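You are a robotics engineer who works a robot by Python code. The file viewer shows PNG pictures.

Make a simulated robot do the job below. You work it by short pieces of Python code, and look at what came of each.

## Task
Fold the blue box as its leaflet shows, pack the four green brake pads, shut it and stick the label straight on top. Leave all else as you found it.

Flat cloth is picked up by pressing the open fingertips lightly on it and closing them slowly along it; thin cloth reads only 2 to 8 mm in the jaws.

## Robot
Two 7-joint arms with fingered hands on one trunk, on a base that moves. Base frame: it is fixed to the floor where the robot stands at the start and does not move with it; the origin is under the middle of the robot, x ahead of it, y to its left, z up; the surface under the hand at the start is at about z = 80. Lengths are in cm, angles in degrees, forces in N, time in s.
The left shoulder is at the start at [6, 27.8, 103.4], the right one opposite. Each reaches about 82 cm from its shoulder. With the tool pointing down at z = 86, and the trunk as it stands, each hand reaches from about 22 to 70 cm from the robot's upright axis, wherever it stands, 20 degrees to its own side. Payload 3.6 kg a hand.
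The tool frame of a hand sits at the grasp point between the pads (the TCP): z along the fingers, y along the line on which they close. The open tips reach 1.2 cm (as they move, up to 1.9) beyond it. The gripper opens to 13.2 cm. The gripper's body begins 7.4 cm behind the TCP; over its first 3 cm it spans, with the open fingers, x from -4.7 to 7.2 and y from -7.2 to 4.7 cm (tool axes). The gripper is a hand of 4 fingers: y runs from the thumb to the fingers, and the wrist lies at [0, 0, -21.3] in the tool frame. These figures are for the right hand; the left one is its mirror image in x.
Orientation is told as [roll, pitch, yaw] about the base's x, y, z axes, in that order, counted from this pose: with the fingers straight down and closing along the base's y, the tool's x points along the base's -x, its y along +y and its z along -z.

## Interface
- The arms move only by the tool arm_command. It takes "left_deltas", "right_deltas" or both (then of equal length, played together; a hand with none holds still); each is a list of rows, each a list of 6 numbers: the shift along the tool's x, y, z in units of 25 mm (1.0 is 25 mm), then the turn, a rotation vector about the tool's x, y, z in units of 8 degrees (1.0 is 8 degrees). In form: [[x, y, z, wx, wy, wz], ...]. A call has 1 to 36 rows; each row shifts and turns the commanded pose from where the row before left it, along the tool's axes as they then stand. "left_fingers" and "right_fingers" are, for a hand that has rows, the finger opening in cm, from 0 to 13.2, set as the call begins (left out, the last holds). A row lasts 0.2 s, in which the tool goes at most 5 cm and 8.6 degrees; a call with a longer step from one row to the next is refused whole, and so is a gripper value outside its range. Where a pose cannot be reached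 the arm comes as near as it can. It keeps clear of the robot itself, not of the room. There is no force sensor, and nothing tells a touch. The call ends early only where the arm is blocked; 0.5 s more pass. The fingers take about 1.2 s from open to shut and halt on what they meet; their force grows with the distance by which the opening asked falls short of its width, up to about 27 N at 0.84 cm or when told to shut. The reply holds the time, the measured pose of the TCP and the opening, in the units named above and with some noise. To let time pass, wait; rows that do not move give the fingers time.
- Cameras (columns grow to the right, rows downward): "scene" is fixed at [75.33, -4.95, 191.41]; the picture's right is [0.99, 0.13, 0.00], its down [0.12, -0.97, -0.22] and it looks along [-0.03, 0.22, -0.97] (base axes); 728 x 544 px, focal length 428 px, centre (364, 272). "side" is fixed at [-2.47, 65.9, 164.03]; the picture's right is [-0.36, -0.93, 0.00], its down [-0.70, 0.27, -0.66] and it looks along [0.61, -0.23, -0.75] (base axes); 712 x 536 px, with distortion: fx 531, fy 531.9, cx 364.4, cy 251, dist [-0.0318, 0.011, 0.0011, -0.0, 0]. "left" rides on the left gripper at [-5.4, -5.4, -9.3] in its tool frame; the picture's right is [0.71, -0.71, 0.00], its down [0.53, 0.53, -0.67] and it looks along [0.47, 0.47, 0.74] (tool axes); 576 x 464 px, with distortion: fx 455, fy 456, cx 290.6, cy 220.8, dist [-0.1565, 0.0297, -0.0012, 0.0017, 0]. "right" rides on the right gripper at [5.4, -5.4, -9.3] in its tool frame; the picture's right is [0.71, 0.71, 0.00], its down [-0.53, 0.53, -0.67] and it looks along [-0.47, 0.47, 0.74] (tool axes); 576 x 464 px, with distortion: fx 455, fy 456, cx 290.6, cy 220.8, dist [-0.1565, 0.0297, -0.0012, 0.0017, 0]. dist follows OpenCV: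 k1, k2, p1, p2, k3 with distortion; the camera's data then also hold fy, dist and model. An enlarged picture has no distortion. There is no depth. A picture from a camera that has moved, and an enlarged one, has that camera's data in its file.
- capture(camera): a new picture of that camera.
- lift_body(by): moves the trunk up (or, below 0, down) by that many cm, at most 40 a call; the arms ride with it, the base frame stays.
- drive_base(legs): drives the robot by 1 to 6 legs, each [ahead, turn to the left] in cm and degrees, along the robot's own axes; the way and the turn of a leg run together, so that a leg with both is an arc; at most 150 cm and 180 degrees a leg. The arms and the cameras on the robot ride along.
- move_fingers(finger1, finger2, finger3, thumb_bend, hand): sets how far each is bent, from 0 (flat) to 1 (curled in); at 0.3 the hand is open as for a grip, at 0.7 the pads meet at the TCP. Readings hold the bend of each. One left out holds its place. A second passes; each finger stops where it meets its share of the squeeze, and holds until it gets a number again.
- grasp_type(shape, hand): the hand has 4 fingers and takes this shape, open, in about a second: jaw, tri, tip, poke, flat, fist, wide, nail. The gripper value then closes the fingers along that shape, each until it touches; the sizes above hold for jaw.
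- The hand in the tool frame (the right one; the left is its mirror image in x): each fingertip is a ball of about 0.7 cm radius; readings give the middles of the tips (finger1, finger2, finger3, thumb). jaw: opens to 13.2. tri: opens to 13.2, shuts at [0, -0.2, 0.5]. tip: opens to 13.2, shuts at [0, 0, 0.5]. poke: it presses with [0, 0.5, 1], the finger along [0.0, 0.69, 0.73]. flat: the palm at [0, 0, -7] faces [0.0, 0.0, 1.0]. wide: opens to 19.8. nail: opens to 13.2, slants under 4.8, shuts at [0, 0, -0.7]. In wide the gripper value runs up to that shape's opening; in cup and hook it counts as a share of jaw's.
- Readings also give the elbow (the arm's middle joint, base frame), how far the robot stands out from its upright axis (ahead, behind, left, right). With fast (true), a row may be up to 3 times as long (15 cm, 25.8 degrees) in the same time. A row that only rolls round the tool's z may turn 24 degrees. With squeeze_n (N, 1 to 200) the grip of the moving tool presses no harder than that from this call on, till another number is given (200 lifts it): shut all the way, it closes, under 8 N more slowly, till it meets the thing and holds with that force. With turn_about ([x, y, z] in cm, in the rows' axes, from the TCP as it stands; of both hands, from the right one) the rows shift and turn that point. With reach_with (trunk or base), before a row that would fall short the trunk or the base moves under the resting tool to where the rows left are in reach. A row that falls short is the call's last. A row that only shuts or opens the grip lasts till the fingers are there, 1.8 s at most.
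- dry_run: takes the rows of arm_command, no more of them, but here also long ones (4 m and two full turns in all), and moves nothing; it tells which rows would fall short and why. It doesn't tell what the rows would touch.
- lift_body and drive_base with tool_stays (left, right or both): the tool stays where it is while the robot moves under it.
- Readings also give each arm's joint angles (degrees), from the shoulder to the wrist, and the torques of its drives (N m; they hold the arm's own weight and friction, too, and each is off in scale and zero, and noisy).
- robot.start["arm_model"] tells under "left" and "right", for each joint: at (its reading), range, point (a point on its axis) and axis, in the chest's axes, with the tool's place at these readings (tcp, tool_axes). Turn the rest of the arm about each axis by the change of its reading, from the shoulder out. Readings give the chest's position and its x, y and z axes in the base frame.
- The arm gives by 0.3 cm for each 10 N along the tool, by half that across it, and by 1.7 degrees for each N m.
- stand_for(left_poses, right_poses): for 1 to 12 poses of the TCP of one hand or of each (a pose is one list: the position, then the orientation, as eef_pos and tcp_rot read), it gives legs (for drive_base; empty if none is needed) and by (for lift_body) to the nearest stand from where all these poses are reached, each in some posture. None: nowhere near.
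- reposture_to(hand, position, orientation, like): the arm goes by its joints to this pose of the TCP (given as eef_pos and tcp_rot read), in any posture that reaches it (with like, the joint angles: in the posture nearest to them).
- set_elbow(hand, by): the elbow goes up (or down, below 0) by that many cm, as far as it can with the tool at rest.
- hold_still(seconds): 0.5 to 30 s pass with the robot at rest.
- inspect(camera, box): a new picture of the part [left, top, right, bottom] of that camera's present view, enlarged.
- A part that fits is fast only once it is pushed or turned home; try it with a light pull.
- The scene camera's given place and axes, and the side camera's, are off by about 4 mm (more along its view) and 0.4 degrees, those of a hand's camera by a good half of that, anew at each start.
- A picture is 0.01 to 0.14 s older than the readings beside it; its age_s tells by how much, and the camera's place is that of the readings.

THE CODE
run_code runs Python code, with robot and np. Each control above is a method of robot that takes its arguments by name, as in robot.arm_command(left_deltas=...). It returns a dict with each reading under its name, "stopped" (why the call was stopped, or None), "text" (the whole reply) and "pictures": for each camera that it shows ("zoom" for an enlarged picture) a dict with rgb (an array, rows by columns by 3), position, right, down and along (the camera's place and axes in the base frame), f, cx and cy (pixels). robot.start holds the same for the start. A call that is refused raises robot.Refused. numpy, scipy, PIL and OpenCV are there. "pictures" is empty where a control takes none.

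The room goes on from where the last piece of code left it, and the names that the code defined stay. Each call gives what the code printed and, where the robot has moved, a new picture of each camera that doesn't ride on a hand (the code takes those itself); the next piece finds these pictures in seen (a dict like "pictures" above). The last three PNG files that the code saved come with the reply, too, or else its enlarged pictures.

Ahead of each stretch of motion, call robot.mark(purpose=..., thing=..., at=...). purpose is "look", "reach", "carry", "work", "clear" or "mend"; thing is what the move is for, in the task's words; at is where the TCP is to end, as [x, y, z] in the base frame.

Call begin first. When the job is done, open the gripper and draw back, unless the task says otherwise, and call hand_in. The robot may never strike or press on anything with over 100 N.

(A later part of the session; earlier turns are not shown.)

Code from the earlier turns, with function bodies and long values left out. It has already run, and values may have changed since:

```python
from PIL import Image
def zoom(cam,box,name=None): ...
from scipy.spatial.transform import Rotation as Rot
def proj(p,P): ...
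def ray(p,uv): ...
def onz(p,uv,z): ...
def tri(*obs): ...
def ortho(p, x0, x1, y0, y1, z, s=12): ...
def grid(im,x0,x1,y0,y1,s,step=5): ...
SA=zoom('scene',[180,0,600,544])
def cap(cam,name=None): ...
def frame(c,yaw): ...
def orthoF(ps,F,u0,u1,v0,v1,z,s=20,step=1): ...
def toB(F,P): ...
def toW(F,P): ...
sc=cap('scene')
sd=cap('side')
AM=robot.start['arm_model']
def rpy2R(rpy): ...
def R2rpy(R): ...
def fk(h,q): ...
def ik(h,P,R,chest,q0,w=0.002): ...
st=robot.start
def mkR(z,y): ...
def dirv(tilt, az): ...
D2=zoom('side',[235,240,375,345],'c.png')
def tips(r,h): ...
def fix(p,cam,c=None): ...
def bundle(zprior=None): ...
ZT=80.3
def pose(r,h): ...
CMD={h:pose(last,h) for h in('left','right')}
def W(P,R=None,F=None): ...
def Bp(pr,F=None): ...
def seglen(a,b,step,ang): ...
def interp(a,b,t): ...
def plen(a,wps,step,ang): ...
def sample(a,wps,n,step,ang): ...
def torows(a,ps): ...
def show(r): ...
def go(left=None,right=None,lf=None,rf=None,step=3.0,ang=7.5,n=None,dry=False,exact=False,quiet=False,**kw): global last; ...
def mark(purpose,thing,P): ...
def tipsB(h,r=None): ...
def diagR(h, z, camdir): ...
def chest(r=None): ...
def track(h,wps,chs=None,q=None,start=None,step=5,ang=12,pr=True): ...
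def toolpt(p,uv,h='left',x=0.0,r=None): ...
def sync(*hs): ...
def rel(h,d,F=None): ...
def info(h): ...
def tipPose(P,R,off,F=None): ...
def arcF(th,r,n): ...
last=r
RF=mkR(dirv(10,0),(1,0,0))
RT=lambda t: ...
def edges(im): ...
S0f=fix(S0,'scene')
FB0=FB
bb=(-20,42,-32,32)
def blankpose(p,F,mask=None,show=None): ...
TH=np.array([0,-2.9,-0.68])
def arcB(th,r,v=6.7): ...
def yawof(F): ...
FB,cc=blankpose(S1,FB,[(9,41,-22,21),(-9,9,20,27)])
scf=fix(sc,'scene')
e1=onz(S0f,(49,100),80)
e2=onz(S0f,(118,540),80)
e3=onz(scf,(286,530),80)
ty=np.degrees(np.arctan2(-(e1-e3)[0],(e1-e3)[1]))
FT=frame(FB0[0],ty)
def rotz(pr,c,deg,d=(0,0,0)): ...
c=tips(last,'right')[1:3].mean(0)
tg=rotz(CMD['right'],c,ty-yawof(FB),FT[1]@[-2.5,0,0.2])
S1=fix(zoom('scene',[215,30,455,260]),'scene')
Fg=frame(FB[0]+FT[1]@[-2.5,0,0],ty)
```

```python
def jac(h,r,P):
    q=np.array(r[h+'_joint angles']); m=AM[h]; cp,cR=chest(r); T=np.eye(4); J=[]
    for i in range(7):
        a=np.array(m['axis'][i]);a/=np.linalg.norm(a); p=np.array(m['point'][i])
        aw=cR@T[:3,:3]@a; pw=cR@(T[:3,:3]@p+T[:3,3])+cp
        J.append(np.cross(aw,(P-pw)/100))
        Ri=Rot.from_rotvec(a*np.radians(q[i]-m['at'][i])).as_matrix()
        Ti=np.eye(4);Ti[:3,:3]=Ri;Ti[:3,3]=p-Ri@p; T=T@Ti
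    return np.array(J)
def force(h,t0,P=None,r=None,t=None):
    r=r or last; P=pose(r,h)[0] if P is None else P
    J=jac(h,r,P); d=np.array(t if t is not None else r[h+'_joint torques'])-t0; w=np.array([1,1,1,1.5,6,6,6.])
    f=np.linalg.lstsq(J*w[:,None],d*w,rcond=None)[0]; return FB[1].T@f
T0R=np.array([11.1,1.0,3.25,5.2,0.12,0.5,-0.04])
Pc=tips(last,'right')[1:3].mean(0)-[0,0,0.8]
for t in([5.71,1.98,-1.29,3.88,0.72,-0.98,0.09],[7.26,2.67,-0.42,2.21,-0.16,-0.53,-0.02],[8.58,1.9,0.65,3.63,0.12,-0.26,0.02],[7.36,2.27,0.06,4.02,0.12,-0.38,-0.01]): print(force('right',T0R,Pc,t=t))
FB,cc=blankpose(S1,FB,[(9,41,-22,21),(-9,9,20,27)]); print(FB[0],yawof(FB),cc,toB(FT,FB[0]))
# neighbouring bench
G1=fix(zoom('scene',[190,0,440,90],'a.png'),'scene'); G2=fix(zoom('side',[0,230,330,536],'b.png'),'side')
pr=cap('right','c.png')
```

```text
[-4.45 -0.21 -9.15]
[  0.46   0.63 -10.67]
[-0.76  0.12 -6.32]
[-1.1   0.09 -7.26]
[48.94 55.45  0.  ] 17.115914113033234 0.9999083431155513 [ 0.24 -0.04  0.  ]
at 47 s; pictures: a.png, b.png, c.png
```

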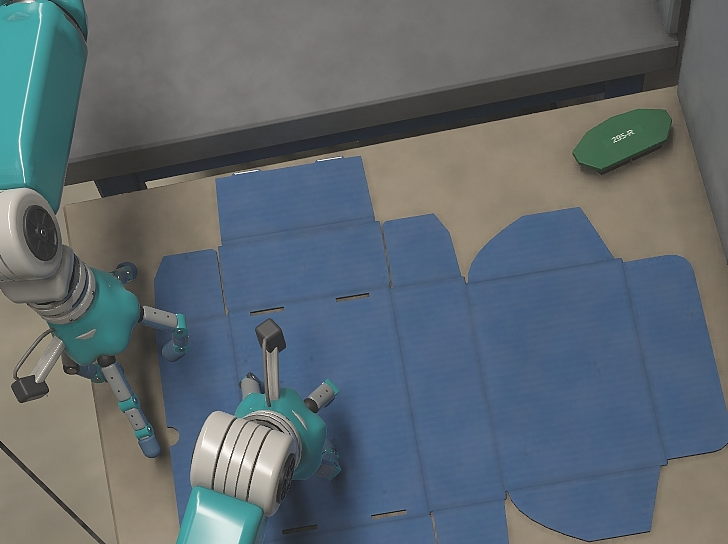

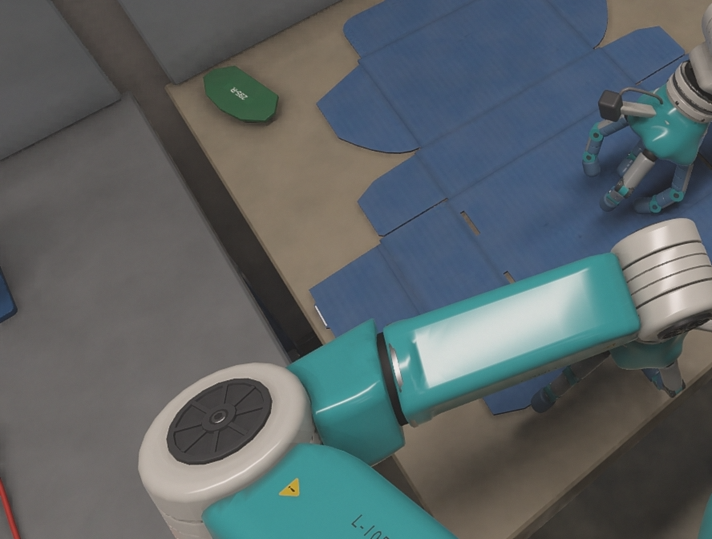

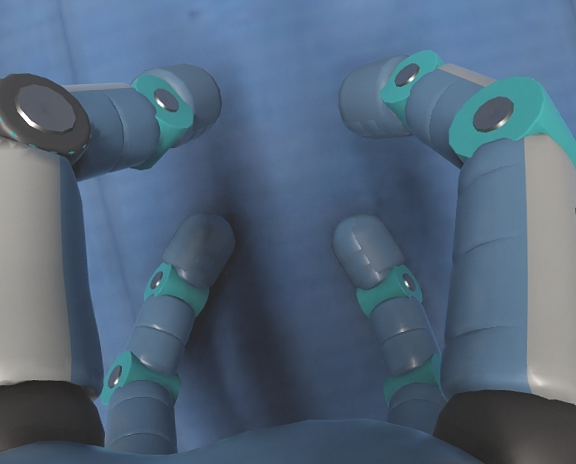

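```python
X,e=tri((G1,(677,42)),(G2,(131,95))); print('grey corner',toB(FT,X),e)
for uv in[(100,150),(400,95),(677,42)]: print(toB(FT,onz(G1,uv,X[2])))
for uv in[(131,95),(250,290),(300,370)]: print(toB(FT,onz(G2,uv,X[2])))
X,e=tri((G1,(676,85)),(G2,(167,86))); print('bench corner',toB(FT,X),e)
def rotv(R,axis,deg): return Rot.from_rotvec(np.radians(deg)*np.array(axis,float)).as_matrix()@R
RLp=rotv(mkR(dirv(6,0),(1,0,0)),(1,0,0),-11)
TL=np.array(last['left_fingertips']); print((TL-TL[2])@RLp.T)
TR=np.array([[2.94,-0.05,0.41],[0.03,2.89,0.54],[-2.86,-0.06,0.53],[-0.03,-2.91,0.49]])
RRp=rotv(diagR('right',dirv(30,85),(0,0,1)),(0,1,0),9); print((TR-TR[1])@RRp.T)
Lp=lambda u,z: tipPose((u,24,z),RLp,TL[2],FT)
Rp=lambda u,z: tipPose((u,-24,z),RRp,TR[1],FT)
wl=[rel('left',(4,1,2.5)),Lp(10.2,83.5),Lp(10.2,80.6)]; wr=[rel('right',(0,-1,2.5)),Rp(9.2,83.5),Rp(9.2,80.8)]
track('left',wl); track('right',wr)
go(left=wl,right=wr,dry=True)
```

```text
grey corner [42.98 32.25 81.78] [0.24, 0.24]
[-16.87  32.68  81.78]
[14.04 32.46 81.78]
[43.18 32.51 81.78]
[42.67 32.12 81.78]
[11.62 31.76 81.78]
[ 1.34 31.56 81.78]
bench corner [42.29 28.52 80.72] [0.13, 0.13]
[[  0.1  -18.88   3.53]
 [  2.93  -9.46   1.93]
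 [  0.     0.     0.  ]
 [ -2.86  -9.58   1.35]]
[[ 0.62  3.51  2.11]
 [ 0.    0.    0.  ]
 [-4.06  0.39  0.67]
 [-3.45  3.84  2.65]]
left [-12.28   7.69  84.89] q [  73.   39.  -77.  124. -119.   90.  -82.] err 0.0 elbow [-17.  37. 107.] wrist [-18.   8. 105.]
left [ 9.49 14.79 84.4 ] q [  73.   37.  -66.   66.  -97.   75. -137.] err 0.0 elbow [-16.  35. 108.] wrist [  7.  19. 105.]
left [ 9.49 14.79 81.5 ] q [  71.   35.  -67.   64.  -98.   72. -138.] err 0.0 elbow [-17.  35. 106.] wrist [  7.  19. 102.]
right [-2.81 -2.95 84.81] q [ 45.  25. -41. 101.  60. -74. 120.] err 0.0 elbow [-21. -39.  93.] wrist [ -6. -16. 102.]
right [  8.17 -22.    85.26] q [ 59.  34. -33.  58.  84. -92.  75.] err 0.0 elbow [-17. -41. 101.] wrist [ 11. -33. 104.]
right [  8.17 -22.    82.56] q [ 58.  32. -34.  55.  83. -90.  73.] err 0.0 elbow [-17. -41. 100.] wrist [ 11. -33. 101.]
11 rows; every row is in reach
left fingertips at the last pose, as now bent (base frame): [[56.6, 63.8, 84.2], [56.2, 73.6, 82.6], [50.3, 81.5, 80.8], [50.8, 71.6, 82.0]]
right fingertips at the last pose, as now bent (base frame): [[64.8, 39.2, 82.7], [65.5, 35.6, 80.7], [61.4, 34.6, 81.4], [60.9, 38.2, 83.4]]
at 47 s; pictures: scene, side
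```

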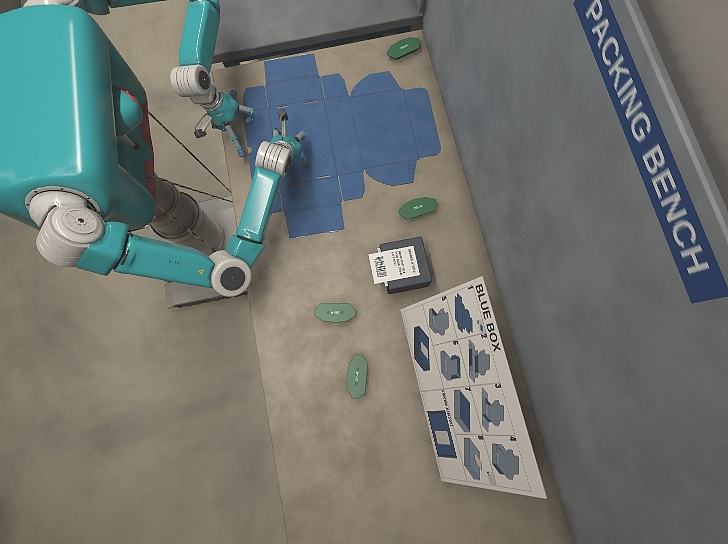

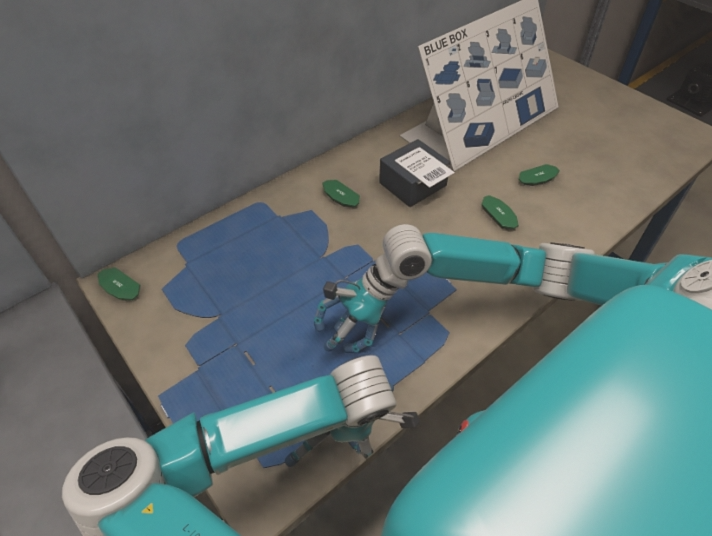

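```python
mark('reach','blue box',Lp(10.2,80.6)[0])
go(left=wl[:2]+[Lp(10.2,81.3)],right=wr[:2]+[Rp(9.2,81.5)],step=3)
sync()
go(left=[Lp(10.2,80.6)],right=[Rp(9.2,80.8)],step=0.6)
print(toB(FT,tips(last,'left')[2]),toB(FT,tips(last,'right')[1])); info('left'); info('right')
mark('carry','blue box',Lp(-7.9,80.6)[0])
go(left=[Lp(4.0,80.6)],right=[Rp(4.0,80.8)],step=0.9)
print(toB(FT,tips(last,'left')[2]),toB(FT,tips(last,'right')[1])); info('left'); info('right')
S1=fix(zoom('scene',[205,30,455,260]),'scene')
Image.fromarray(grid(orthoF([S1],FT,-26,42,-32,32,ZT,14),-26,42,-32,32,14)).save('a.png')
```

```text
left B [ 9.35 14.86 82.48] err [-0.14  0.07  0.28] ang 0.3 w 4.34 q [73, 37, -69, 66, -96, 72, -136]
right B [  8.18 -22.19  83.36] err [ 0.01 -0.19  0.1 ] ang 0.3 w 4.55 q [58, 34, -35, 56, 84, -90, 74]
left B [ 9.62 14.86 81.54] err [0.13 0.08 0.04] ang 0.1 w 4.34 q [72, 36, -69, 65, -96, 71, -138]
right B [  8.27 -21.95  82.44] err [ 0.1   0.04 -0.12] ang 0.3 w 4.55 q [58, 33, -35, 55, 84, -90, 73]
[10.4  24.13 80.7 ] [  9.31 -23.98  80.77]
left tips [[9.97, 5.62, 84.15], [12.42, 15.16, 82.57], [9.19, 24.56, 80.7], [6.64, 14.81, 81.98]] tool [[-9.57, 0.07, -0.81], [-0.01, 2.91, -0.74], [9.69, 0.07, -1.01], [-0.02, -2.91, -0.76]] tq [13.18, 5.61, 7.15, 0.77, 0.26, -0.1, 0.05]
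right tips [[10.49, -20.01, 82.78], [10.02, -23.56, 80.77], [5.85, -23.5, 81.37], [6.41, -19.85, 83.33]] tool [[2.94, -0.05, 0.41], [0.05, 2.87, 0.44], [-3.04, 0.0, 0.44], [-0.03, -2.91, 0.49]] tq [14.1, 5.15, 2.67, 5.14, 0.38, 0.14, -0.08]
left B [ 3.35 14.67 81.47] err [ 0.06  0.13 -0.03] ang 0.5 w 4.34 q [69, 44, -70, 86, -100, 70, -124]
right B [  2.91 -22.11  82.52] err [-0.06  0.09 -0.04] ang 0.3 w 4.58 q [49, 39, -33, 76, 84, -90, 84]
[ 4.13 24.   80.62] [  3.94 -23.93  80.85]
left tips [[3.67, 5.41, 84.01], [6.16, 14.95, 82.5], [2.93, 24.17, 80.62], [0.38, 14.62, 81.91]] tool [[-9.57, 0.07, -0.81], [-0.01, 2.91, -0.74], [9.51, 0.02, -0.9], [-0.02, -2.91, -0.76]] tq [11.9, 4.54, 6.86, 1.09, 0.42, -0.01, 0.22]
right tips [[5.13, -20.17, 82.85], [4.65, -23.73, 80.85], [0.48, -23.66, 81.46], [1.05, -20.0, 83.41]] tool [[2.94, -0.05, 0.41], [0.05, 2.87, 0.44], [-3.04, 0.0, 0.44], [-0.03, -2.91, 0.49]] tq [12.52, 4.96, 3.32, 4.13, 0.51, 0.07, -0.07]
at 52 s; pictures: scene, side, a.png
```

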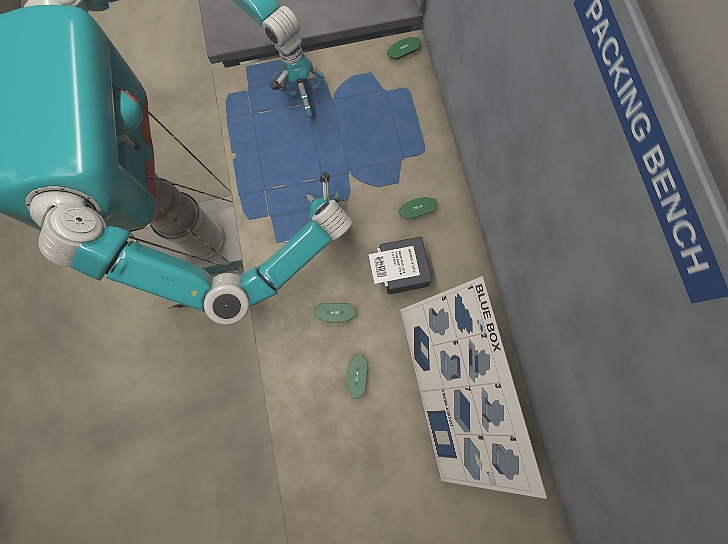

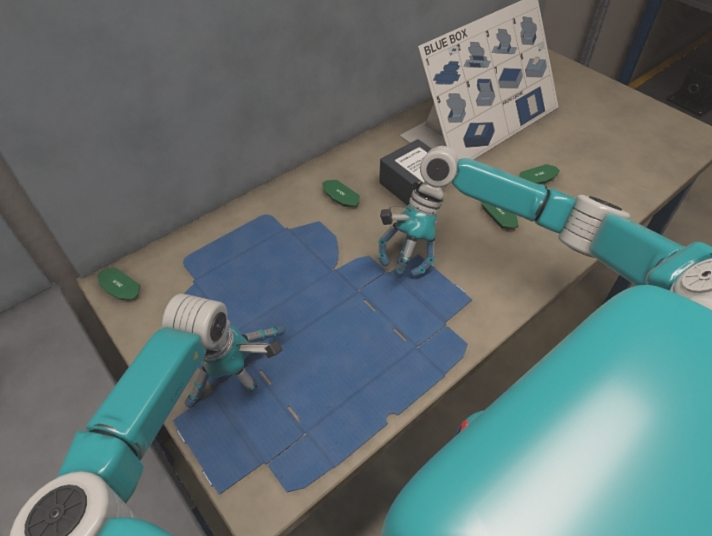

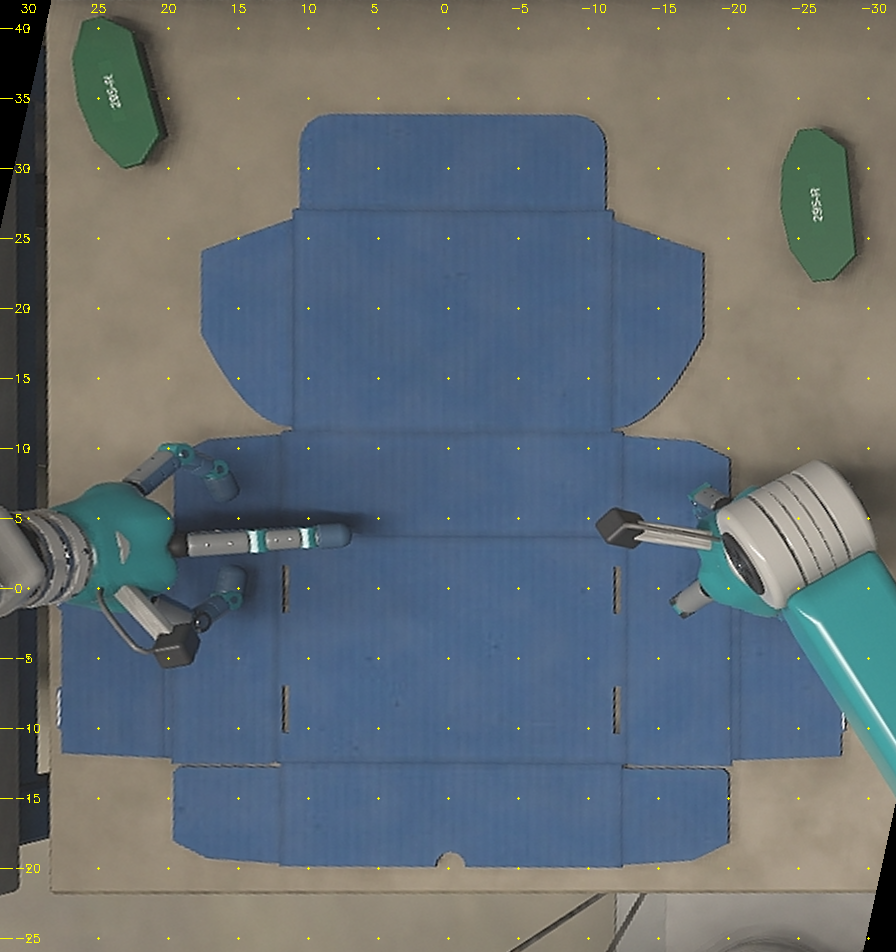

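```python
r=robot.drive_base(legs=[[-11.8,0]]); last=r; print(r['stopped'],r['robot x, y, heading'])
sync()
print(toB(FT,tips(last,'left')[2]),toB(FT,tips(last,'right')[1])); info('left'); info('right')
S1=fix(zoom('scene',[165,30,415,260]),'scene')
Image.fromarray(grid(orthoF([S1],FT,-36,32,-32,32,ZT,14),-36,32,-32,32,14)).save('a.png')
def zoomAt(cam,P,half,name=None):
    p={'scene':sc,'side':sd}[cam]; u,v=proj(p,P); w=half; h=half*0.75
    return fix(zoom(cam,[int(max(0,u-w)),int(max(0,v-h)),int(u+w),int(v+h)],name),cam)
Pl=pose(last,'left')[0]+[0,0,4]
H1=zoomAt('scene',Pl,62,'b.png'); H2=zoomAt('side',Pl,90,'c.png')
```

```text
None [-8.54, 34.11, 18.5]
[-7.89 24.67 80.83] [ -8.01 -23.9   80.77]
left tips [[-8.25, 4.98, 83.98], [-5.76, 14.51, 82.38], [-9.11, 24.37, 80.83], [-11.54, 14.17, 81.81]] tool [[-9.57, 0.07, -0.81], [-0.01, 2.91, -0.74], [10.08, -0.02, -1.43], [-0.02, -2.91, -0.76]] tq [12.3, 5.75, 8.49, 1.49, 0.16, -0.12, 0.02]
right tips [[-6.81, -20.62, 82.77], [-7.29, -24.17, 80.77], [-11.32, -24.04, 81.3], [-10.89, -20.45, 83.33]] tool [[2.94, -0.05, 0.41], [0.05, 2.87, 0.44], [-2.91, 0.08, 0.52], [-0.03, -2.91, 0.49]] tq [12.32, 5.74, 3.42, 5.15, 0.45, 0.18, -0.04]
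at 54 s; pictures: scene, side, a.png, b.png, c.png
```

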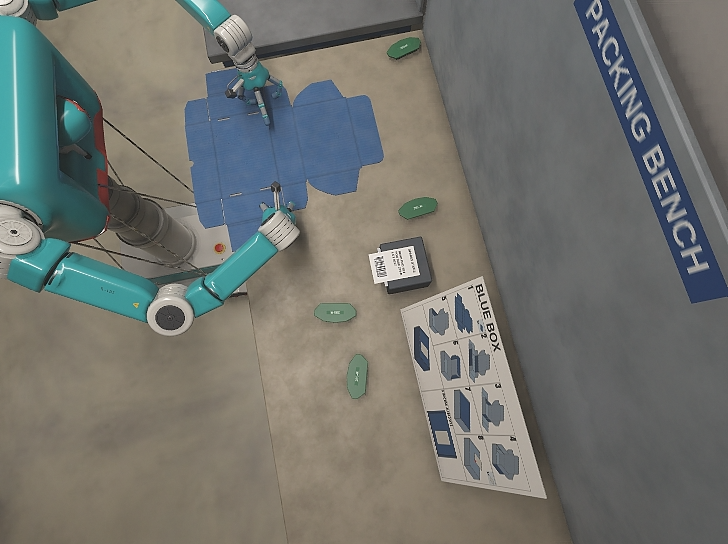

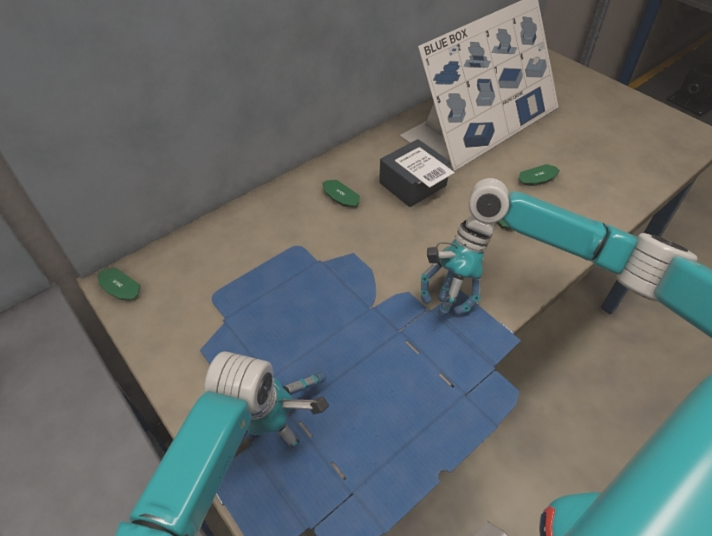

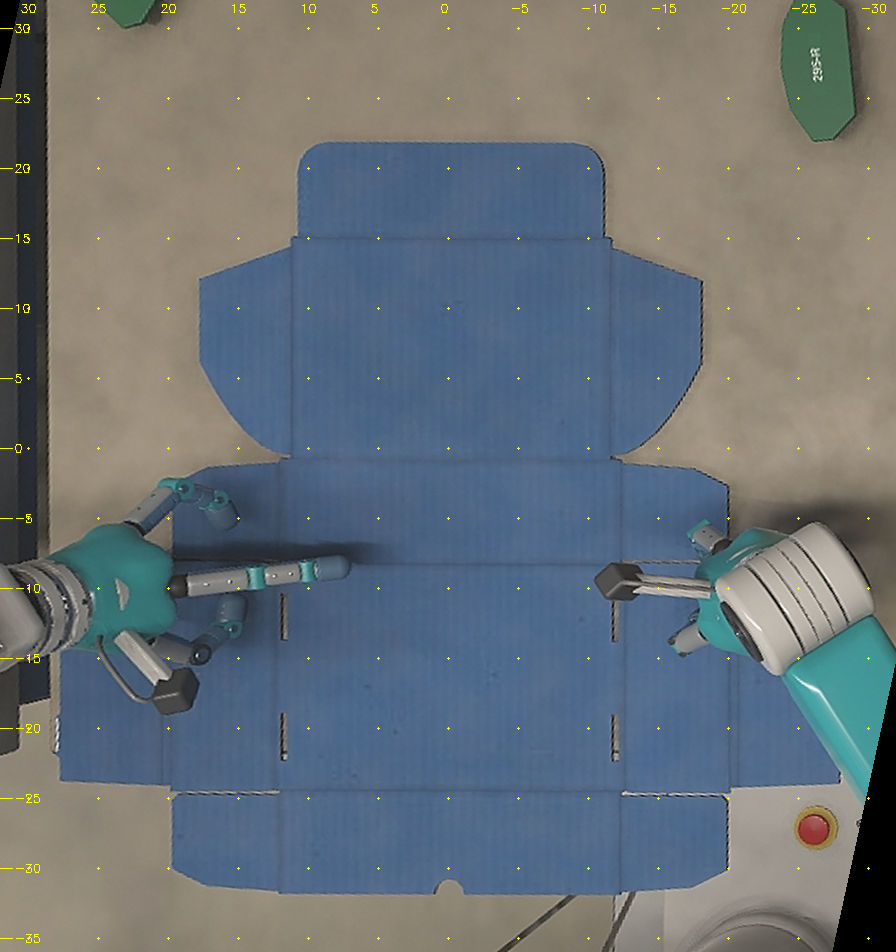

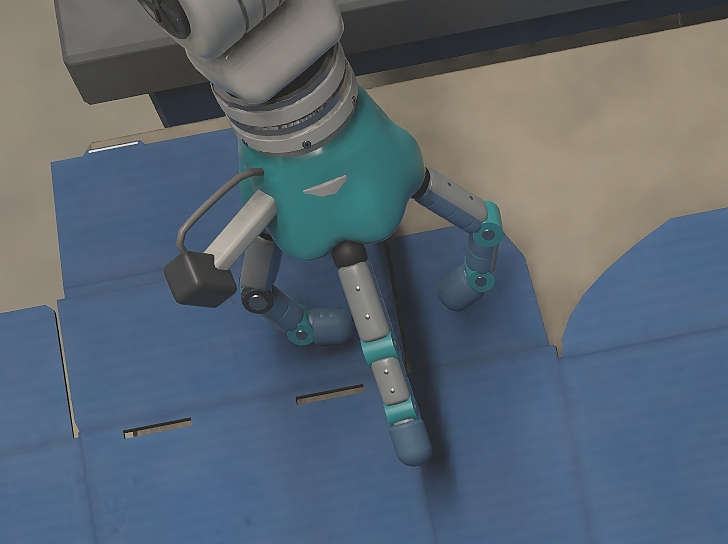

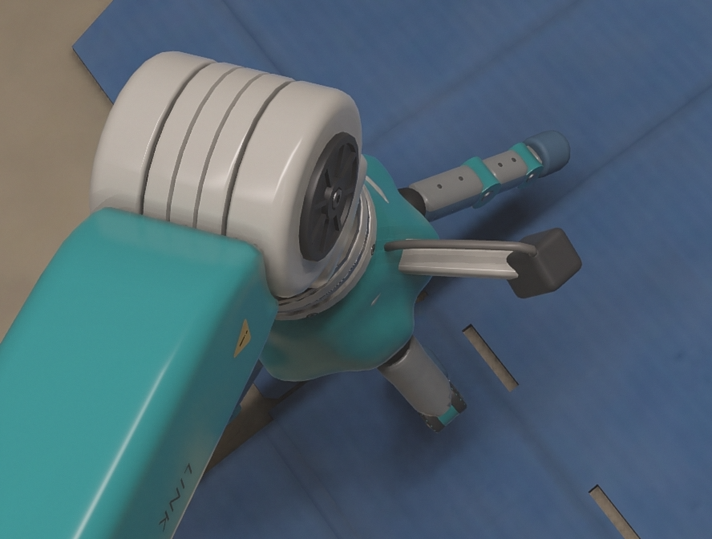

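```python
FB,cc=blankpose(S1,frame(toW(FT,(-16.45,-0.1,0)),ty),[(9,41,-19,10),(-16,9,-10,10),(-16,-9,-21,21)]); print(FB[0],yawof(FB),cc,toB(FT,FB[0]))
P,R=pose(last,'left')
for n,uv,x in [('f2 root',(424,183),-0.3),('f2 mid',(488,233),-0.85),('f2 dist',(480,281),-0.8),('f2 tip',(455,293),0),('th mid',(257,300),-0.85),('th dist',(301,335),-0.8),('th tip',(337,325),0)]:
    print(n,toolpt(H1,uv,x=x))
for n,a,b in [('root',(349,254),(408,202)),('mid',(379,353),(480,183)),('dist',(400,411),(527,163)),('tip',(413,450),(553,149)),('cam',(198,279),(545,262))]:
    X,e=tri((H1,a),(H2,b)); print(n,R.T@(X-P),e)
P,R=pose(st,'right')
rr=dict(right_eef_pos=[43.75,58.07,102.79],right_tcp_rot=[0,-0.2,18.7])
D2f=fix(D2,'side')
P,R=pose(rr,'right')
for n,uv,x in [('f2 mid',(157,301),0.85),('f2 dist',(139,379),0.8),('f2 tip',(119,408),0),('f2 root',(195,165),0)]:
    print(n,toolpt(D2f,uv,h='right',x=x,r=rr))
```

```text
[33.36 49.82  0.  ] 19.175033998142613 0.9956481999675527 [-16.32  -0.18   0.  ]
f2 root [-0.3   3.79 -7.15]
f2 mid [-0.85  5.74 -3.99]
f2 dist [-0.8   4.46 -1.38]
f2 tip [ 0.    2.94 -0.38]
th mid [-0.85 -5.8  -3.87]
th dist [-0.8  -4.72 -1.16]
th tip [-0.   -3.09 -0.44]
root [-3.89 -0.03 -7.62] [0.04, 0.04]
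mid [-6.54 -0.19 -4.19] [0.06, 0.06]
dist [-8.52 -0.15 -2.36] [0.03, 0.03]
tip [-9.8  -0.08 -1.14] [0.02, 0.02]
cam [ -6.28  -6.19 -10.55] [0.01, 0.01]
f2 mid [ 0.85  5.9  -4.09]
f2 dist [ 0.8   6.88 -1.37]
f2 tip [0.   7.33 0.51]
f2 root [ 0.    3.7  -7.18]
at 54 s; pictures: none, as the robot has not moved
```

```python
UE=toB(FB,toW(FT,(-21.6,0,0)))[0]; print('edge',UE)
def jawtips(w):
    r=w/2+0.68; return np.array([[r,0,.5],[0,r,.5],[-r,0,.5],[0,-r,.5]])
RH2=diagR('right',dirv(36,62),(0,0,1)); JT=jawtips(11)
print((JT-JT[2])@RH2.T)
Rk=lambda z: tipPose((-7.6,3.5,z),RH2,JT[2])
RL1=rotv(mkR(dirv(0,0),(1,0,0)),(1,0,0),4); F1=np.array([-9.57,0,-0.85])
print((TL-F1)@RL1.T)
Ls=lambda P,R=RL1: tipPose(P,R,F1)
wl=[rel('left',(1,0,3)),Ls((17.2,17.8,84)),Ls((17.2,17.8,82.0))]
wr=[rel('right',(0.5,0,3.5)),Rk(84),Rk(81.7)]
track('left',wl); track('right',wr)
go(left=wl,right=wr,dry=True);
```

```text
edge -5.276218960069388
[[11.04  2.14  5.14]
 [ 7.72 -4.1  -0.  ]
 [ 0.    0.    0.  ]
 [ 3.32  6.24  5.14]]
[[ 0.07  0.   -0.04]
 [ 2.91  9.54  0.56]
 [-0.01 19.16  1.45]
 [-2.91  9.53  0.58]]
left [ 9.51 14.71 84.36] q [  71.   44.  -69.   84.  -98.   73. -126.] err 0.0 elbow [-12.  40. 108.] wrist [  7.  19. 105.]
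left [17.2  27.41 83.82] q [  78.   37.  -73.   46.  -96.   83. -154.] err 0.0 elbow [-10.  35. 109.] wrist [ 17.  26. 105.]
left [17.2  27.41 81.82] q [  76.   35.  -74.   44.  -96.   81. -155.] err 0.0 elbow [-10.  35. 108.] wrist [ 17.  26. 103.]
right [  7.23 -22.02  85.94] q [ 51.  40. -32.  76.  86. -92.  85.] err 0.0 elbow [-17. -44. 100.] wrist [  9. -33. 104.]
right [-2.22  4.31 86.97] q [ 48.  14. -46. 107.  42. -83. 147.] err 0.0 elbow [-17. -32.  92.] wrist [ -8.  -7. 104.]
right [-2.22  4.31 84.67] q [ 46.  14. -48. 105.  40. -80. 145.] err 0.0 elbow [-18. -32.  92.] wrist [ -8.  -7. 102.]
12 rows; every row is in reach
left fingertips at the last pose, as now bent (base frame): [[43.7, 72.3, 82.0], [43.3, 82.2, 82.6], [37.3, 90.7, 84.0], [37.8, 80.3, 82.5]]
right fingertips at the last pose, as now bent (base frame): [[32.1, 54.8, 85.5], [31.6, 51.5, 83.1], [27.6, 52.2, 83.1], [28.1, 55.5, 85.5]]
at 54 s; pictures: scene, side
```

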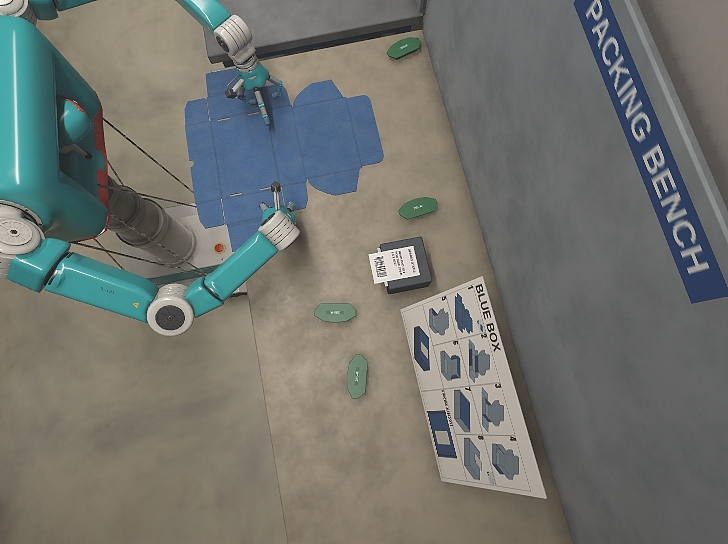

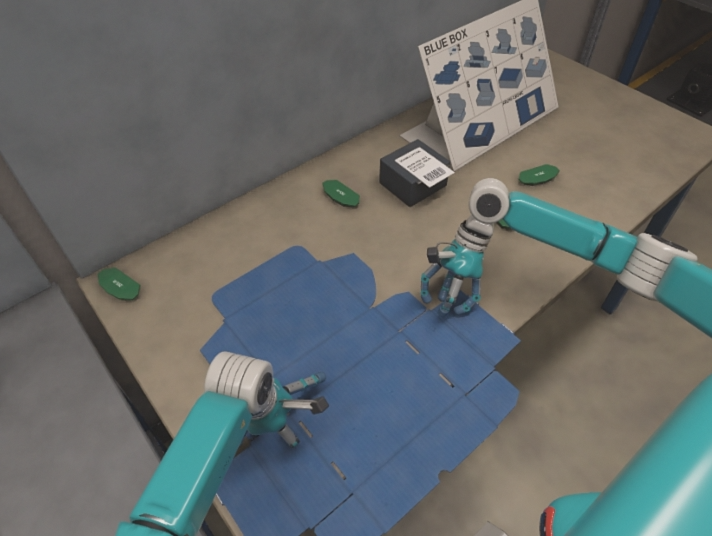

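```python
mark('reach','blue box back wall',wl[-1][0])
go(left=wl,right=wr,rf=11,step=3.0)
info('left'); info('right')
print(last['left_bend'],last['right_bend'])
pl=cap('left'); pr=cap('right')
Image.fromarray(np.hstack([pl['rgb'],pr['rgb']])).save('a.png')
zoom('scene',[165,30,415,260],'b.png');
```

```text
left B [17.22 27.55 81.82] err [0.02 0.15 0.  ] ang 0.2 w 4.34 q [76, 36, -74, 46, -96, 81, -154]
right B [-2.26  4.47 84.75] err [-0.04  0.16  0.08] ang 0.4 w 10.85 q [47, 15, -49, 106, 41, -79, 147]
left tips [[17.31, 17.95, 81.96], [20.13, 27.5, 82.57], [17.21, 37.19, 83.49], [14.31, 27.47, 82.57]] tool [[-9.57, 0.07, -0.81], [-0.01, 2.91, -0.74], [9.73, 0.01, -0.99], [-0.02, -2.91, -0.76]] tq [14.37, 6.09, 5.6, 0.32, 0.08, 0.2, 0.05]
right tips [[3.32, 5.82, 86.75], [0.14, -0.5, 81.87], [-7.6, 3.62, 81.73], [-4.3, 9.88, 86.83]] tool [[6.05, 0.05, 0.6], [0.06, 6.21, 0.43], [-6.17, 0.04, 0.55], [0.01, -6.12, 0.55]] tq [10.29, 0.26, 3.37, 5.22, -0.02, 0.41, -0.1]
[0.06, 0.6, 0.04, 0.49] [0.37, 0.37, 0.37, 0.38]
at 58 s; pictures: scene, side, a.png, b.png
```

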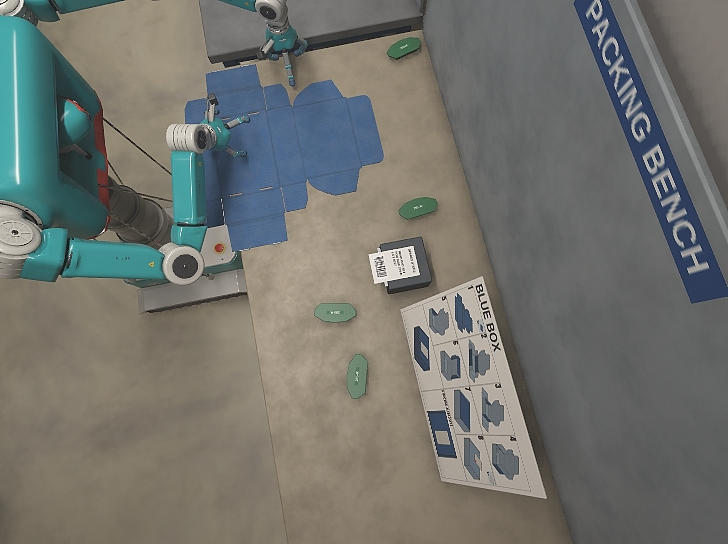

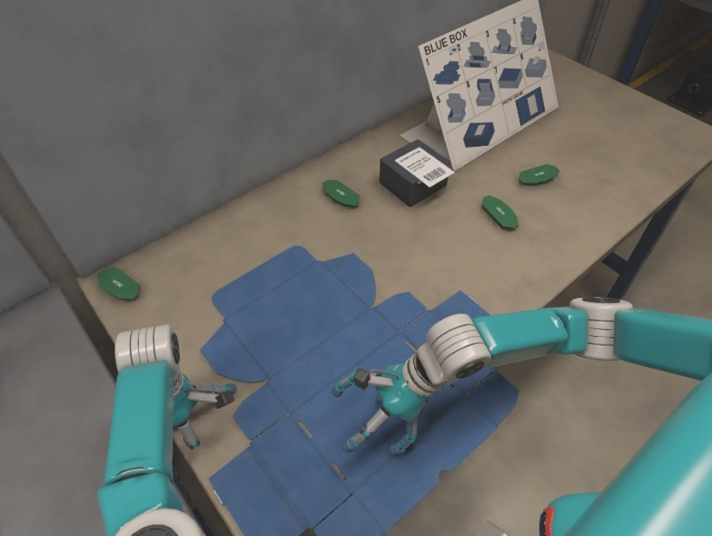

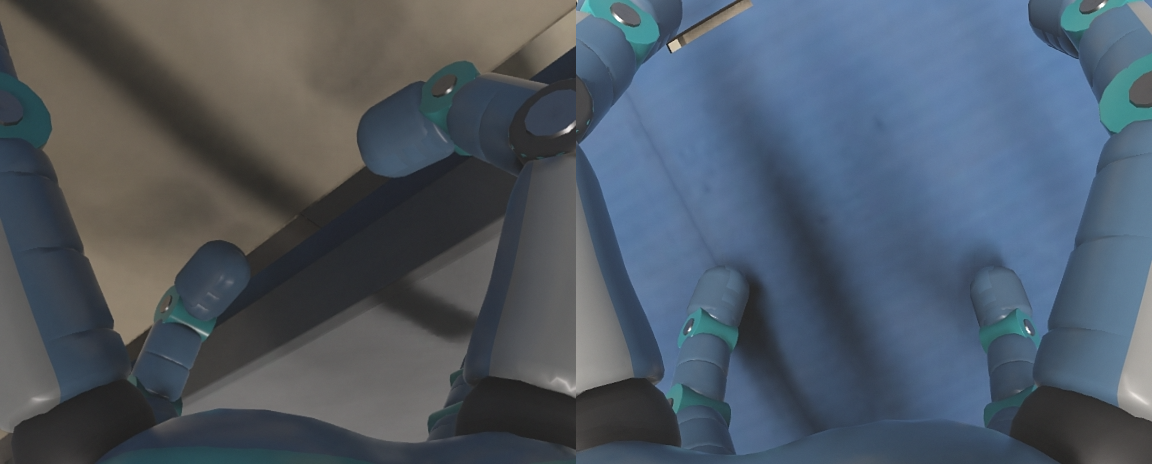

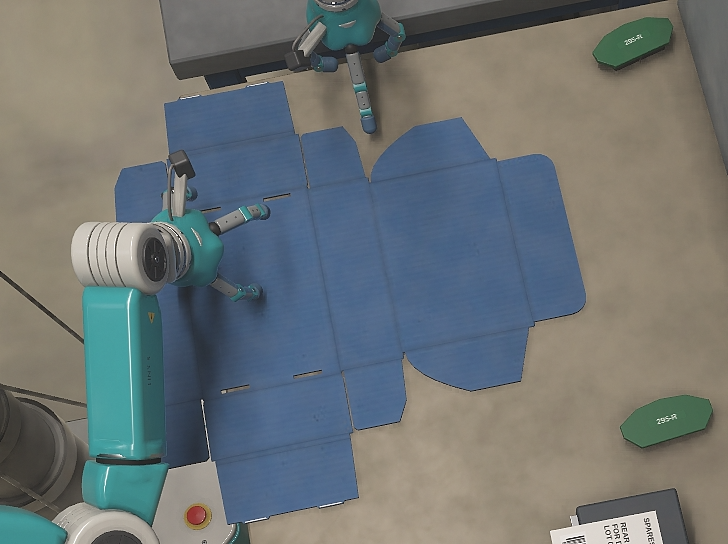

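```python
sync()
def rock(pr,deg):
    c=toW(FB,(UE,0,80.0)); Rr=Rot.from_rotvec(FB[1]@np.array([0,-np.radians(deg),0])).as_matrix()
    return (c+Rr@(pr[0]-c),Rr@pr[1])
K0=Rk(80.8)
mark('work','blue box back wall',rock(K0,15)[0])
go(right=[K0,rock(K0,5),rock(K0,10),rock(K0,15)],left=[Ls((17.0,17.8,81.3))],step=0.5,ang=2.5)
info('right'); print(force('right',np.array([10.29,0.26,3.37,5.22,-0.02,0.41,-0.1]),tips(last,'right')[2]))
S1=fix(zoom('scene',[165,30,415,260],'a.png'),'scene')
D3=fix(zoom('side',[130,210,470,520],'b.png'),'side')
```

```text
left B [16.81 27.32 81.02] err [-0.19 -0.09 -0.1 ] ang 0.2 w 4.34 q [76, 36, -74, 47, -96, 80, -154]
right B [-3.32  4.35 84.88] err [-0.02  0.04  0.44] ang 0.9 w 10.97 q [43, 17, -56, 114, 24, -76, 150]
right tips [[1.61, 5.61, 88.21], [-0.34, -0.63, 82.64], [-7.64, 3.68, 80.67], [-5.78, 9.79, 86.48]] tool [[6.05, 0.05, 0.6], [0.06, 6.21, 0.43], [-6.04, 0.0, 0.62], [0.01, -6.16, 0.51]] tq [7.16, 1.18, 0.62, 2.24, 0.03, -0.29, -0.14]
[  2.07   2.58 -10.96]
at 60 s; pictures: scene, side, a.png, b.png
```

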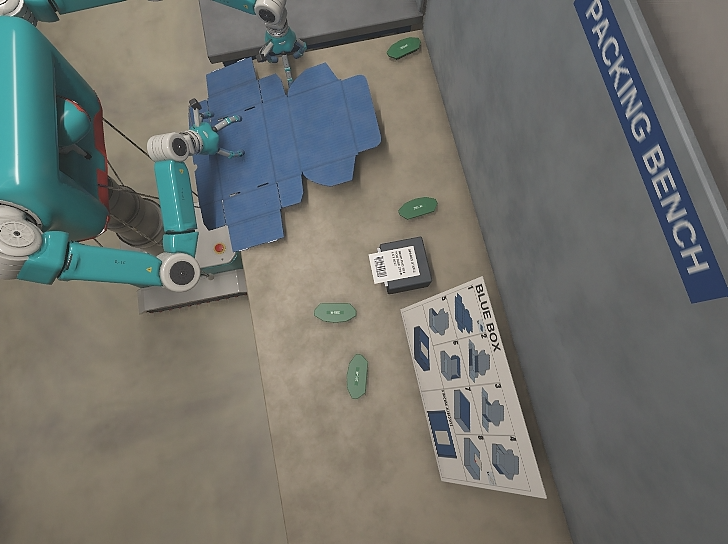

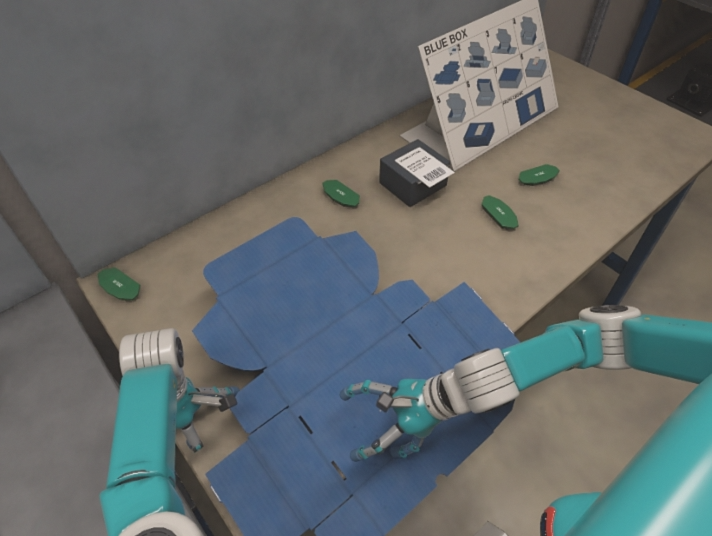

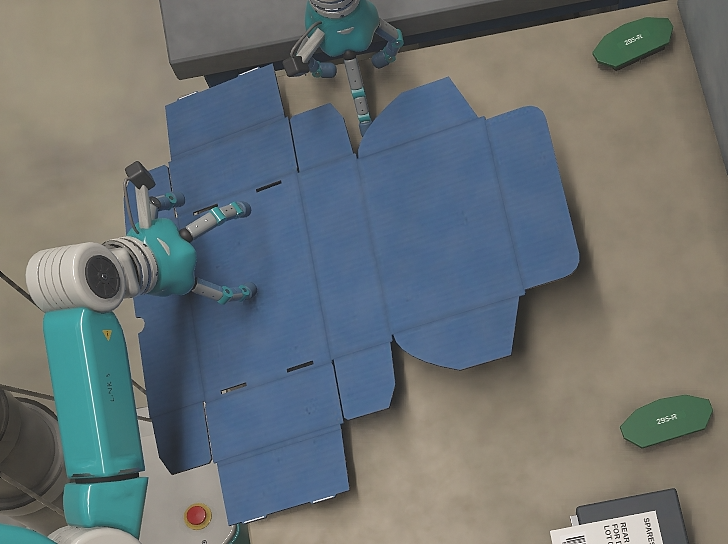

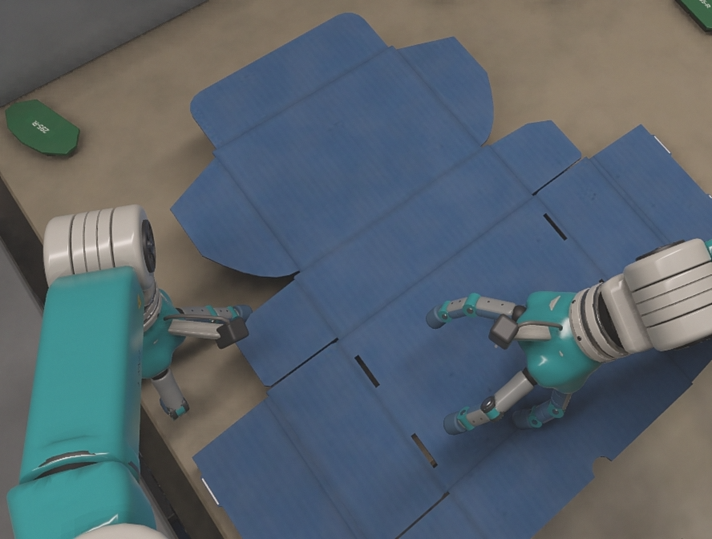

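```python
for n,a,b in [('wingL corner',(447,77),(170,209)),('notch L',(357,157),(299,273)),('ear L',(331,103),(236,343)),('innerL back',(273,65),(193,456)),('lid corner L',(485,117),(214,150)),('wingR',(511,355),(454,37)),('notch R',(393,337),(486,146)),('slotLB',(269,186),(368,371))]:
    X,e=tri((S1,a),(D3,b)); print(n,toB(FB,X),e)
```

```text
wingL corner [27.36 17.91 87.94] [0.1, 0.1]
notch L [15.05 11.65 85.2 ] [0.01, 0.01]
ear L [13.16 19.89 84.61] [0.09, 0.09]
innerL back [ 7.13 27.76 83.41] [0.07, 0.07]
lid corner L [30.51 11.22 88.52] [0.01, 0.01]
wingR [ 27.49 -17.89  87.79] [0.01, 0.01]
notch R [ 15.03 -11.83  85.2 ] [0.13, 0.13]
slotLB [ 3.95 11.85 82.71] [0.03, 0.03]
at 60 s; pictures: none, as the robot has not moved
```

```python
HZ=80.13
def Tm(R=np.eye(3),p=(0,0,0)):
    T=np.eye(4);T[:3,:3]=R;T[:3,3]=p;return T
def hinge(p,axis,deg):
    R=Rot.from_rotvec(np.radians(deg)*np.array(axis,float)).as_matrix(); p=np.array(p,float); return Tm(R,p-R@p)
WING=[(15.87,11.43),(15.98,12.3),(16.4,13.4),(17.5,14.67),(19.04,15.87),(20.8,16.96),(22.65,17.9),(28.35,17.9),(30.75,11.43)]
EAR=[(8.35,12.17),(8.35,19.4),(8.75,19.8),(13.8,19.8),(14.95,17.4),(15.35,12.17)]
def boxT(a):
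    g=lambda k:a.get(k,0); T={'base':a.get('T',np.eye(4))}
    T['front']=T['base']@hinge((-8.1,0,HZ),(0,1,0),g('front')); T['back']=T['base']@hinge((8.1,0,HZ),(0,-1,0),g('back'))
    T['lid']=T['back']@hinge((15.62,0,HZ),(0,-1,0),g('lid')); T['tuck']=T['lid']@hinge((31.4,0,HZ),(0,-1,0),g('tuck'))
    for s,n in((1,'L'),(-1,'R')):
        T['ef'+n]=T['front']@hinge((0,12.17*s,HZ),(s,0,0),g('ef'+n)); T['eb'+n]=T['back']@hinge((0,12.17*s,HZ),(s,0,0),g('eb'+n))
        T['wing'+n]=T['lid']@hinge((0,11.43*s,HZ),(s,0,0),g('wing'+n))
        T['side'+n]=T['base']@hinge((0,12.42*s,HZ),(s,0,0),g('side'+n))
        i=g('in'+n); b=g('br'+n) if 'br'+n in a else i/2
        T['br'+n]=T['side'+n]@hinge((0,19.95*s,HZ),(s,0,0),b); T['in'+n]=T['br'+n]@hinge((0,20.55*s,HZ),(s,0,0),i-b)
    return T
POLY={'base':[(-8.1,-12.42),(8.1,-12.42),(8.1,12.42),(-8.1,12.42)],'front':[(-15.45,-12.2),(-8.1,-12.2),(-8.1,12.2),(-15.45,12.2)],
'back':[(8.1,-12.2),(15.62,-12.2),(15.62,12.2),(8.1,12.2)],'lid':[(15.62,-11.43),(31.4,-11.43),(31.4,11.43),(15.62,11.43)],
'tuck':[(31.4,-10.9),(36.3,-10.9),(37.7,-10.3),(38.3,-8.9),(38.3,8.9),(37.7,10.3),(36.3,10.9),(31.4,10.9)]}
for s,n in((1,'L'),(-1,'R')):
    POLY['eb'+n]=[(u,v*s) for u,v in EAR]; POLY['ef'+n]=[(-u,v*s) for u,v in EAR]; POLY['wing'+n]=[(u,v*s) for u,v in WING]
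    POLY['side'+n]=[(-8.15,12.42*s),(8.15,12.42*s),(8.15,19.95*s),(-8.15,19.95*s)]
    POLY['br'+n]=[(-7.8,19.95*s),(7.8,19.95*s),(7.8,20.55*s),(-7.8,20.55*s)]
    POLY['in'+n]=[(-7.8,20.55*s),(7.8,20.55*s),(7.48,27.8*s),(-7.48,27.8*s)]
def bpt(T,k,u,v,n=0): return (T[k]@np.array([u,v,HZ+n,1]))[:3]
def pdist(T,k,X):
    Ti=np.linalg.inv(T[k]); Y=X@Ti[:3,:3].T+Ti[:3,3]; pl_=np.array(POLY[k]); A=pl_; B=np.roll(pl_,-1,0); E=B-A
    D=Y[:,None,:2]-A[None]; t=np.clip((D*E).sum(-1)/(E*E).sum(-1),0,1); d=np.linalg.norm(D-t[...,None]*E,axis=-1).min(1)
    cr=E[None,:,0]*D[...,1]-E[None,:,1]*D[...,0]; ins=(cr>=0).all(1)|(cr<=0).all(1); d[ins]=0
    return np.hypot(d,Y[:,2]-HZ)-0.13
L1,L2,L3=3.95,2.9,1.85
def fingerpts(r,z,phi):
    root=np.array([3.7,-7.35]); tip=np.array([r,z]); dh=tip-L3*np.array([-np.sin(np.radians(phi)),np.cos(np.radians(phi))])
    d=dh-root; D=min(np.linalg.norm(d),L1+L2-1e-3); e=d/np.linalg.norm(d); a=(L1**2-L2**2+D*D)/(2*D); hh=np.sqrt(max(L1**2-a*a,0))
    mh=root+a*e+hh*np.array([e[1],-e[0]]); return [root,mh,dh,tip]
def phi_of(r,z):
    if r>8.5: return -np.degrees(np.arctan2(r-3.7,z+7.35))
    if z<-0.3 and r<3.6: return 63
    return np.interp(r,[0.7,2.9,7.3,8.5],[43,27,-13,-30])
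def handmodel(h,ft,phis=None):
    S={}
    for i,n in enumerate(('f1','f2','f3','th')):
        t=np.array(ft[i],float); sx=1 if h=='right' else -1
        e=np.array([(sx,0),(0,1),(-sx,0),(0,-1)][i],float); r=t[:2]@e
        J=fingerpts(r,t[2],phis[i] if phis and phis[i] is not None else phi_of(r,t[2])); pts=[]
        for a,b,k in zip(J[:-1],J[1:],(6,5,4)):
            for s in np.linspace(0,1,k,endpoint=False): q=a+(b-a)*s; pts.append([e[0]*q[0],e[1]*q[0],q[1],0.8])
        pts.append([e[0]*r,e[1]*r,t[2],0.72]); S[n]=np.array(pts)
    an=np.radians(np.arange(0,360,22.5)); ring=lambda r,z,rr:np.stack([r*np.cos(an),r*np.sin(an),np.full_like(an,z),np.full_like(an,rr)],1)
    S['palm']=np.vstack([ring(3.6,-8.8,1.5),ring(3.3,-10.5,1.5),ring(1.6,-8.6,1.5),[[0,0,-12.5,3.7],[0,0,-15,3.5],[0,0,-17,3.8]]])
    S['wrist']=np.array([[0,0,-21.3,5.8]]); sx=1 if h=='right' else -1
    S['cam']=np.array([[6.2*sx,-6.2,-10.4,1.9],[4.6*sx,-4.6,-11.5,1.1],[3.4*sx,-3.4,-12.2,1.1]])
    return S
def clear(S,P,R,a,thr=1.0,panels=None):
    T=boxT(a); out=[]
    for n,s in S.items():
        X=s[:,:3]@R.T+P
        for k in panels or POLY:
            d=pdist(T,k,X)-s[:,3]
            if d.min()<thr: out.append((n,k,round(float(d.min()),2),int(d.argmin())))
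        m=(X[:,0]>UE-s[:,3])
        if m.any():
            d=(X[m,2]-s[m,3]-np.where(X[m,1]>31.3,81.3,80.0)).min()
            if d<thr: out.append((n,'table',round(float(d),2),0))
    return out
SL=handmodel('left',last['left_fingertips']); SR=handmodel('right',last['right_fingertips'])
def stickR(roll,yaw): return rotv(rotv(mkR(dirv(0,0),(1,0,0)),(1,0,0),roll),(0,0,1),yaw)
def touch(a,r,v,R):
    T=boxT(a)
    for n in np.arange(-7,0,0.05):
        tip=bpt(T,'back',8.1+r,v,n); P=tip-R@F1
        if clear({'f1':SL['f1']},P,R,a,0.0,['lid','wingL','back','ebL'])and any(c[1]!='table' for c in clear({'f1':SL['f1']},P,R,a,0.0,['lid','wingL','back','ebL'])): return tip,P
for th,r,v,roll,yaw in [(35,7.4,12,0,0),(50,7.5,11.8,-6,-5),(65,7.8,11.5,-13,-12),(80,8,11,-18,-20),(95,8,10.5,-20,-28),(115,7.8,10.2,-18,-30)]:
    R=stickR(roll,yaw); a={'back':th}; tip,P=touch(a,r,v,R); print(th,tip,clear(SL,P,R,a,0.8))
P,R=Bp(Rk(80.9))
for th in(105,112,118): print(th,clear(SR,P,R,{'back':th},1.0))
```

```text
35 [16.63 12.   80.85] [('f1', 'wingL', -0.01, 4), ('f1', 'table', 0.09, 0), ('f2', 'table', 0.02, 0), ('f3', 'table', 0.27, 0), ('th', 'table', 0.04, 0), ('palm', 'wingL', -0.19, 6)]
50 [15.41 11.8  83.79] [('f1', 'wingL', -0.02, 3), ('palm', 'wingL', -0.8, 7)]
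65 [12.71 11.5  86.59] [('f1', 'back', 0.59, 14), ('f1', 'lid', 0.56, 14), ('f1', 'ebL', 0.73, 14), ('f1', 'wingL', -0.01, 4), ('palm', 'wingL', -0.54, 8)]
80 [10.28 11.   87.87] [('f1', 'back', 0.07, 15), ('f1', 'lid', -0.05, 15), ('f1', 'ebL', 0.61, 14), ('f1', 'wingL', -0.03, 14), ('th', 'ebL', 0.49, 12), ('palm', 'wingL', 0.5, 9)]
95 [ 8.25 10.5  88.17] [('f1', 'back', 0.1, 15), ('f1', 'lid', -0.01, 15), ('f1', 'wingL', 0.27, 14), ('th', 'ebL', 0.45, 11), ('cam', 'wingL', -0.53, 0)]
115 [ 5.57 10.2  87.56] [('f1', 'back', 0.01, 15), ('f1', 'lid', -0.02, 15), ('f1', 'wingL', 0.49, 14), ('th', 'ebL', -0.02, 12), ('cam', 'wingL', 0.26, 0)]
105 [('f2', 'base', -0.04, 15), ('f2', 'table', 0.22, 0), ('f3', 'base', -0.12, 15), ('f3', 'front', 0.13, 15)]
112 [('f2', 'base', -0.04, 15), ('f2', 'table', 0.22, 0), ('f3', 'base', -0.12, 15), ('f3', 'front', 0.13, 15), ('cam', 'lid', 0.63, 0)]
118 [('f1', 'back', 0.52, 14), ('f1', 'lid', -0.06, 6), ('f2', 'base', -0.04, 15), ('f2', 'table', 0.22, 0), ('f3', 'base', -0.12, 15), ('f3', 'front', 0.13, 15), ('palm', 'lid', 0.99, 0), ('wrist', 'lid', -0.66, 0), ('wrist', 'tuck', -1.48, 0), ('cam', 'lid', -1.45, 0)]
at 60 s; pictures: none, as the robot has not moved
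```

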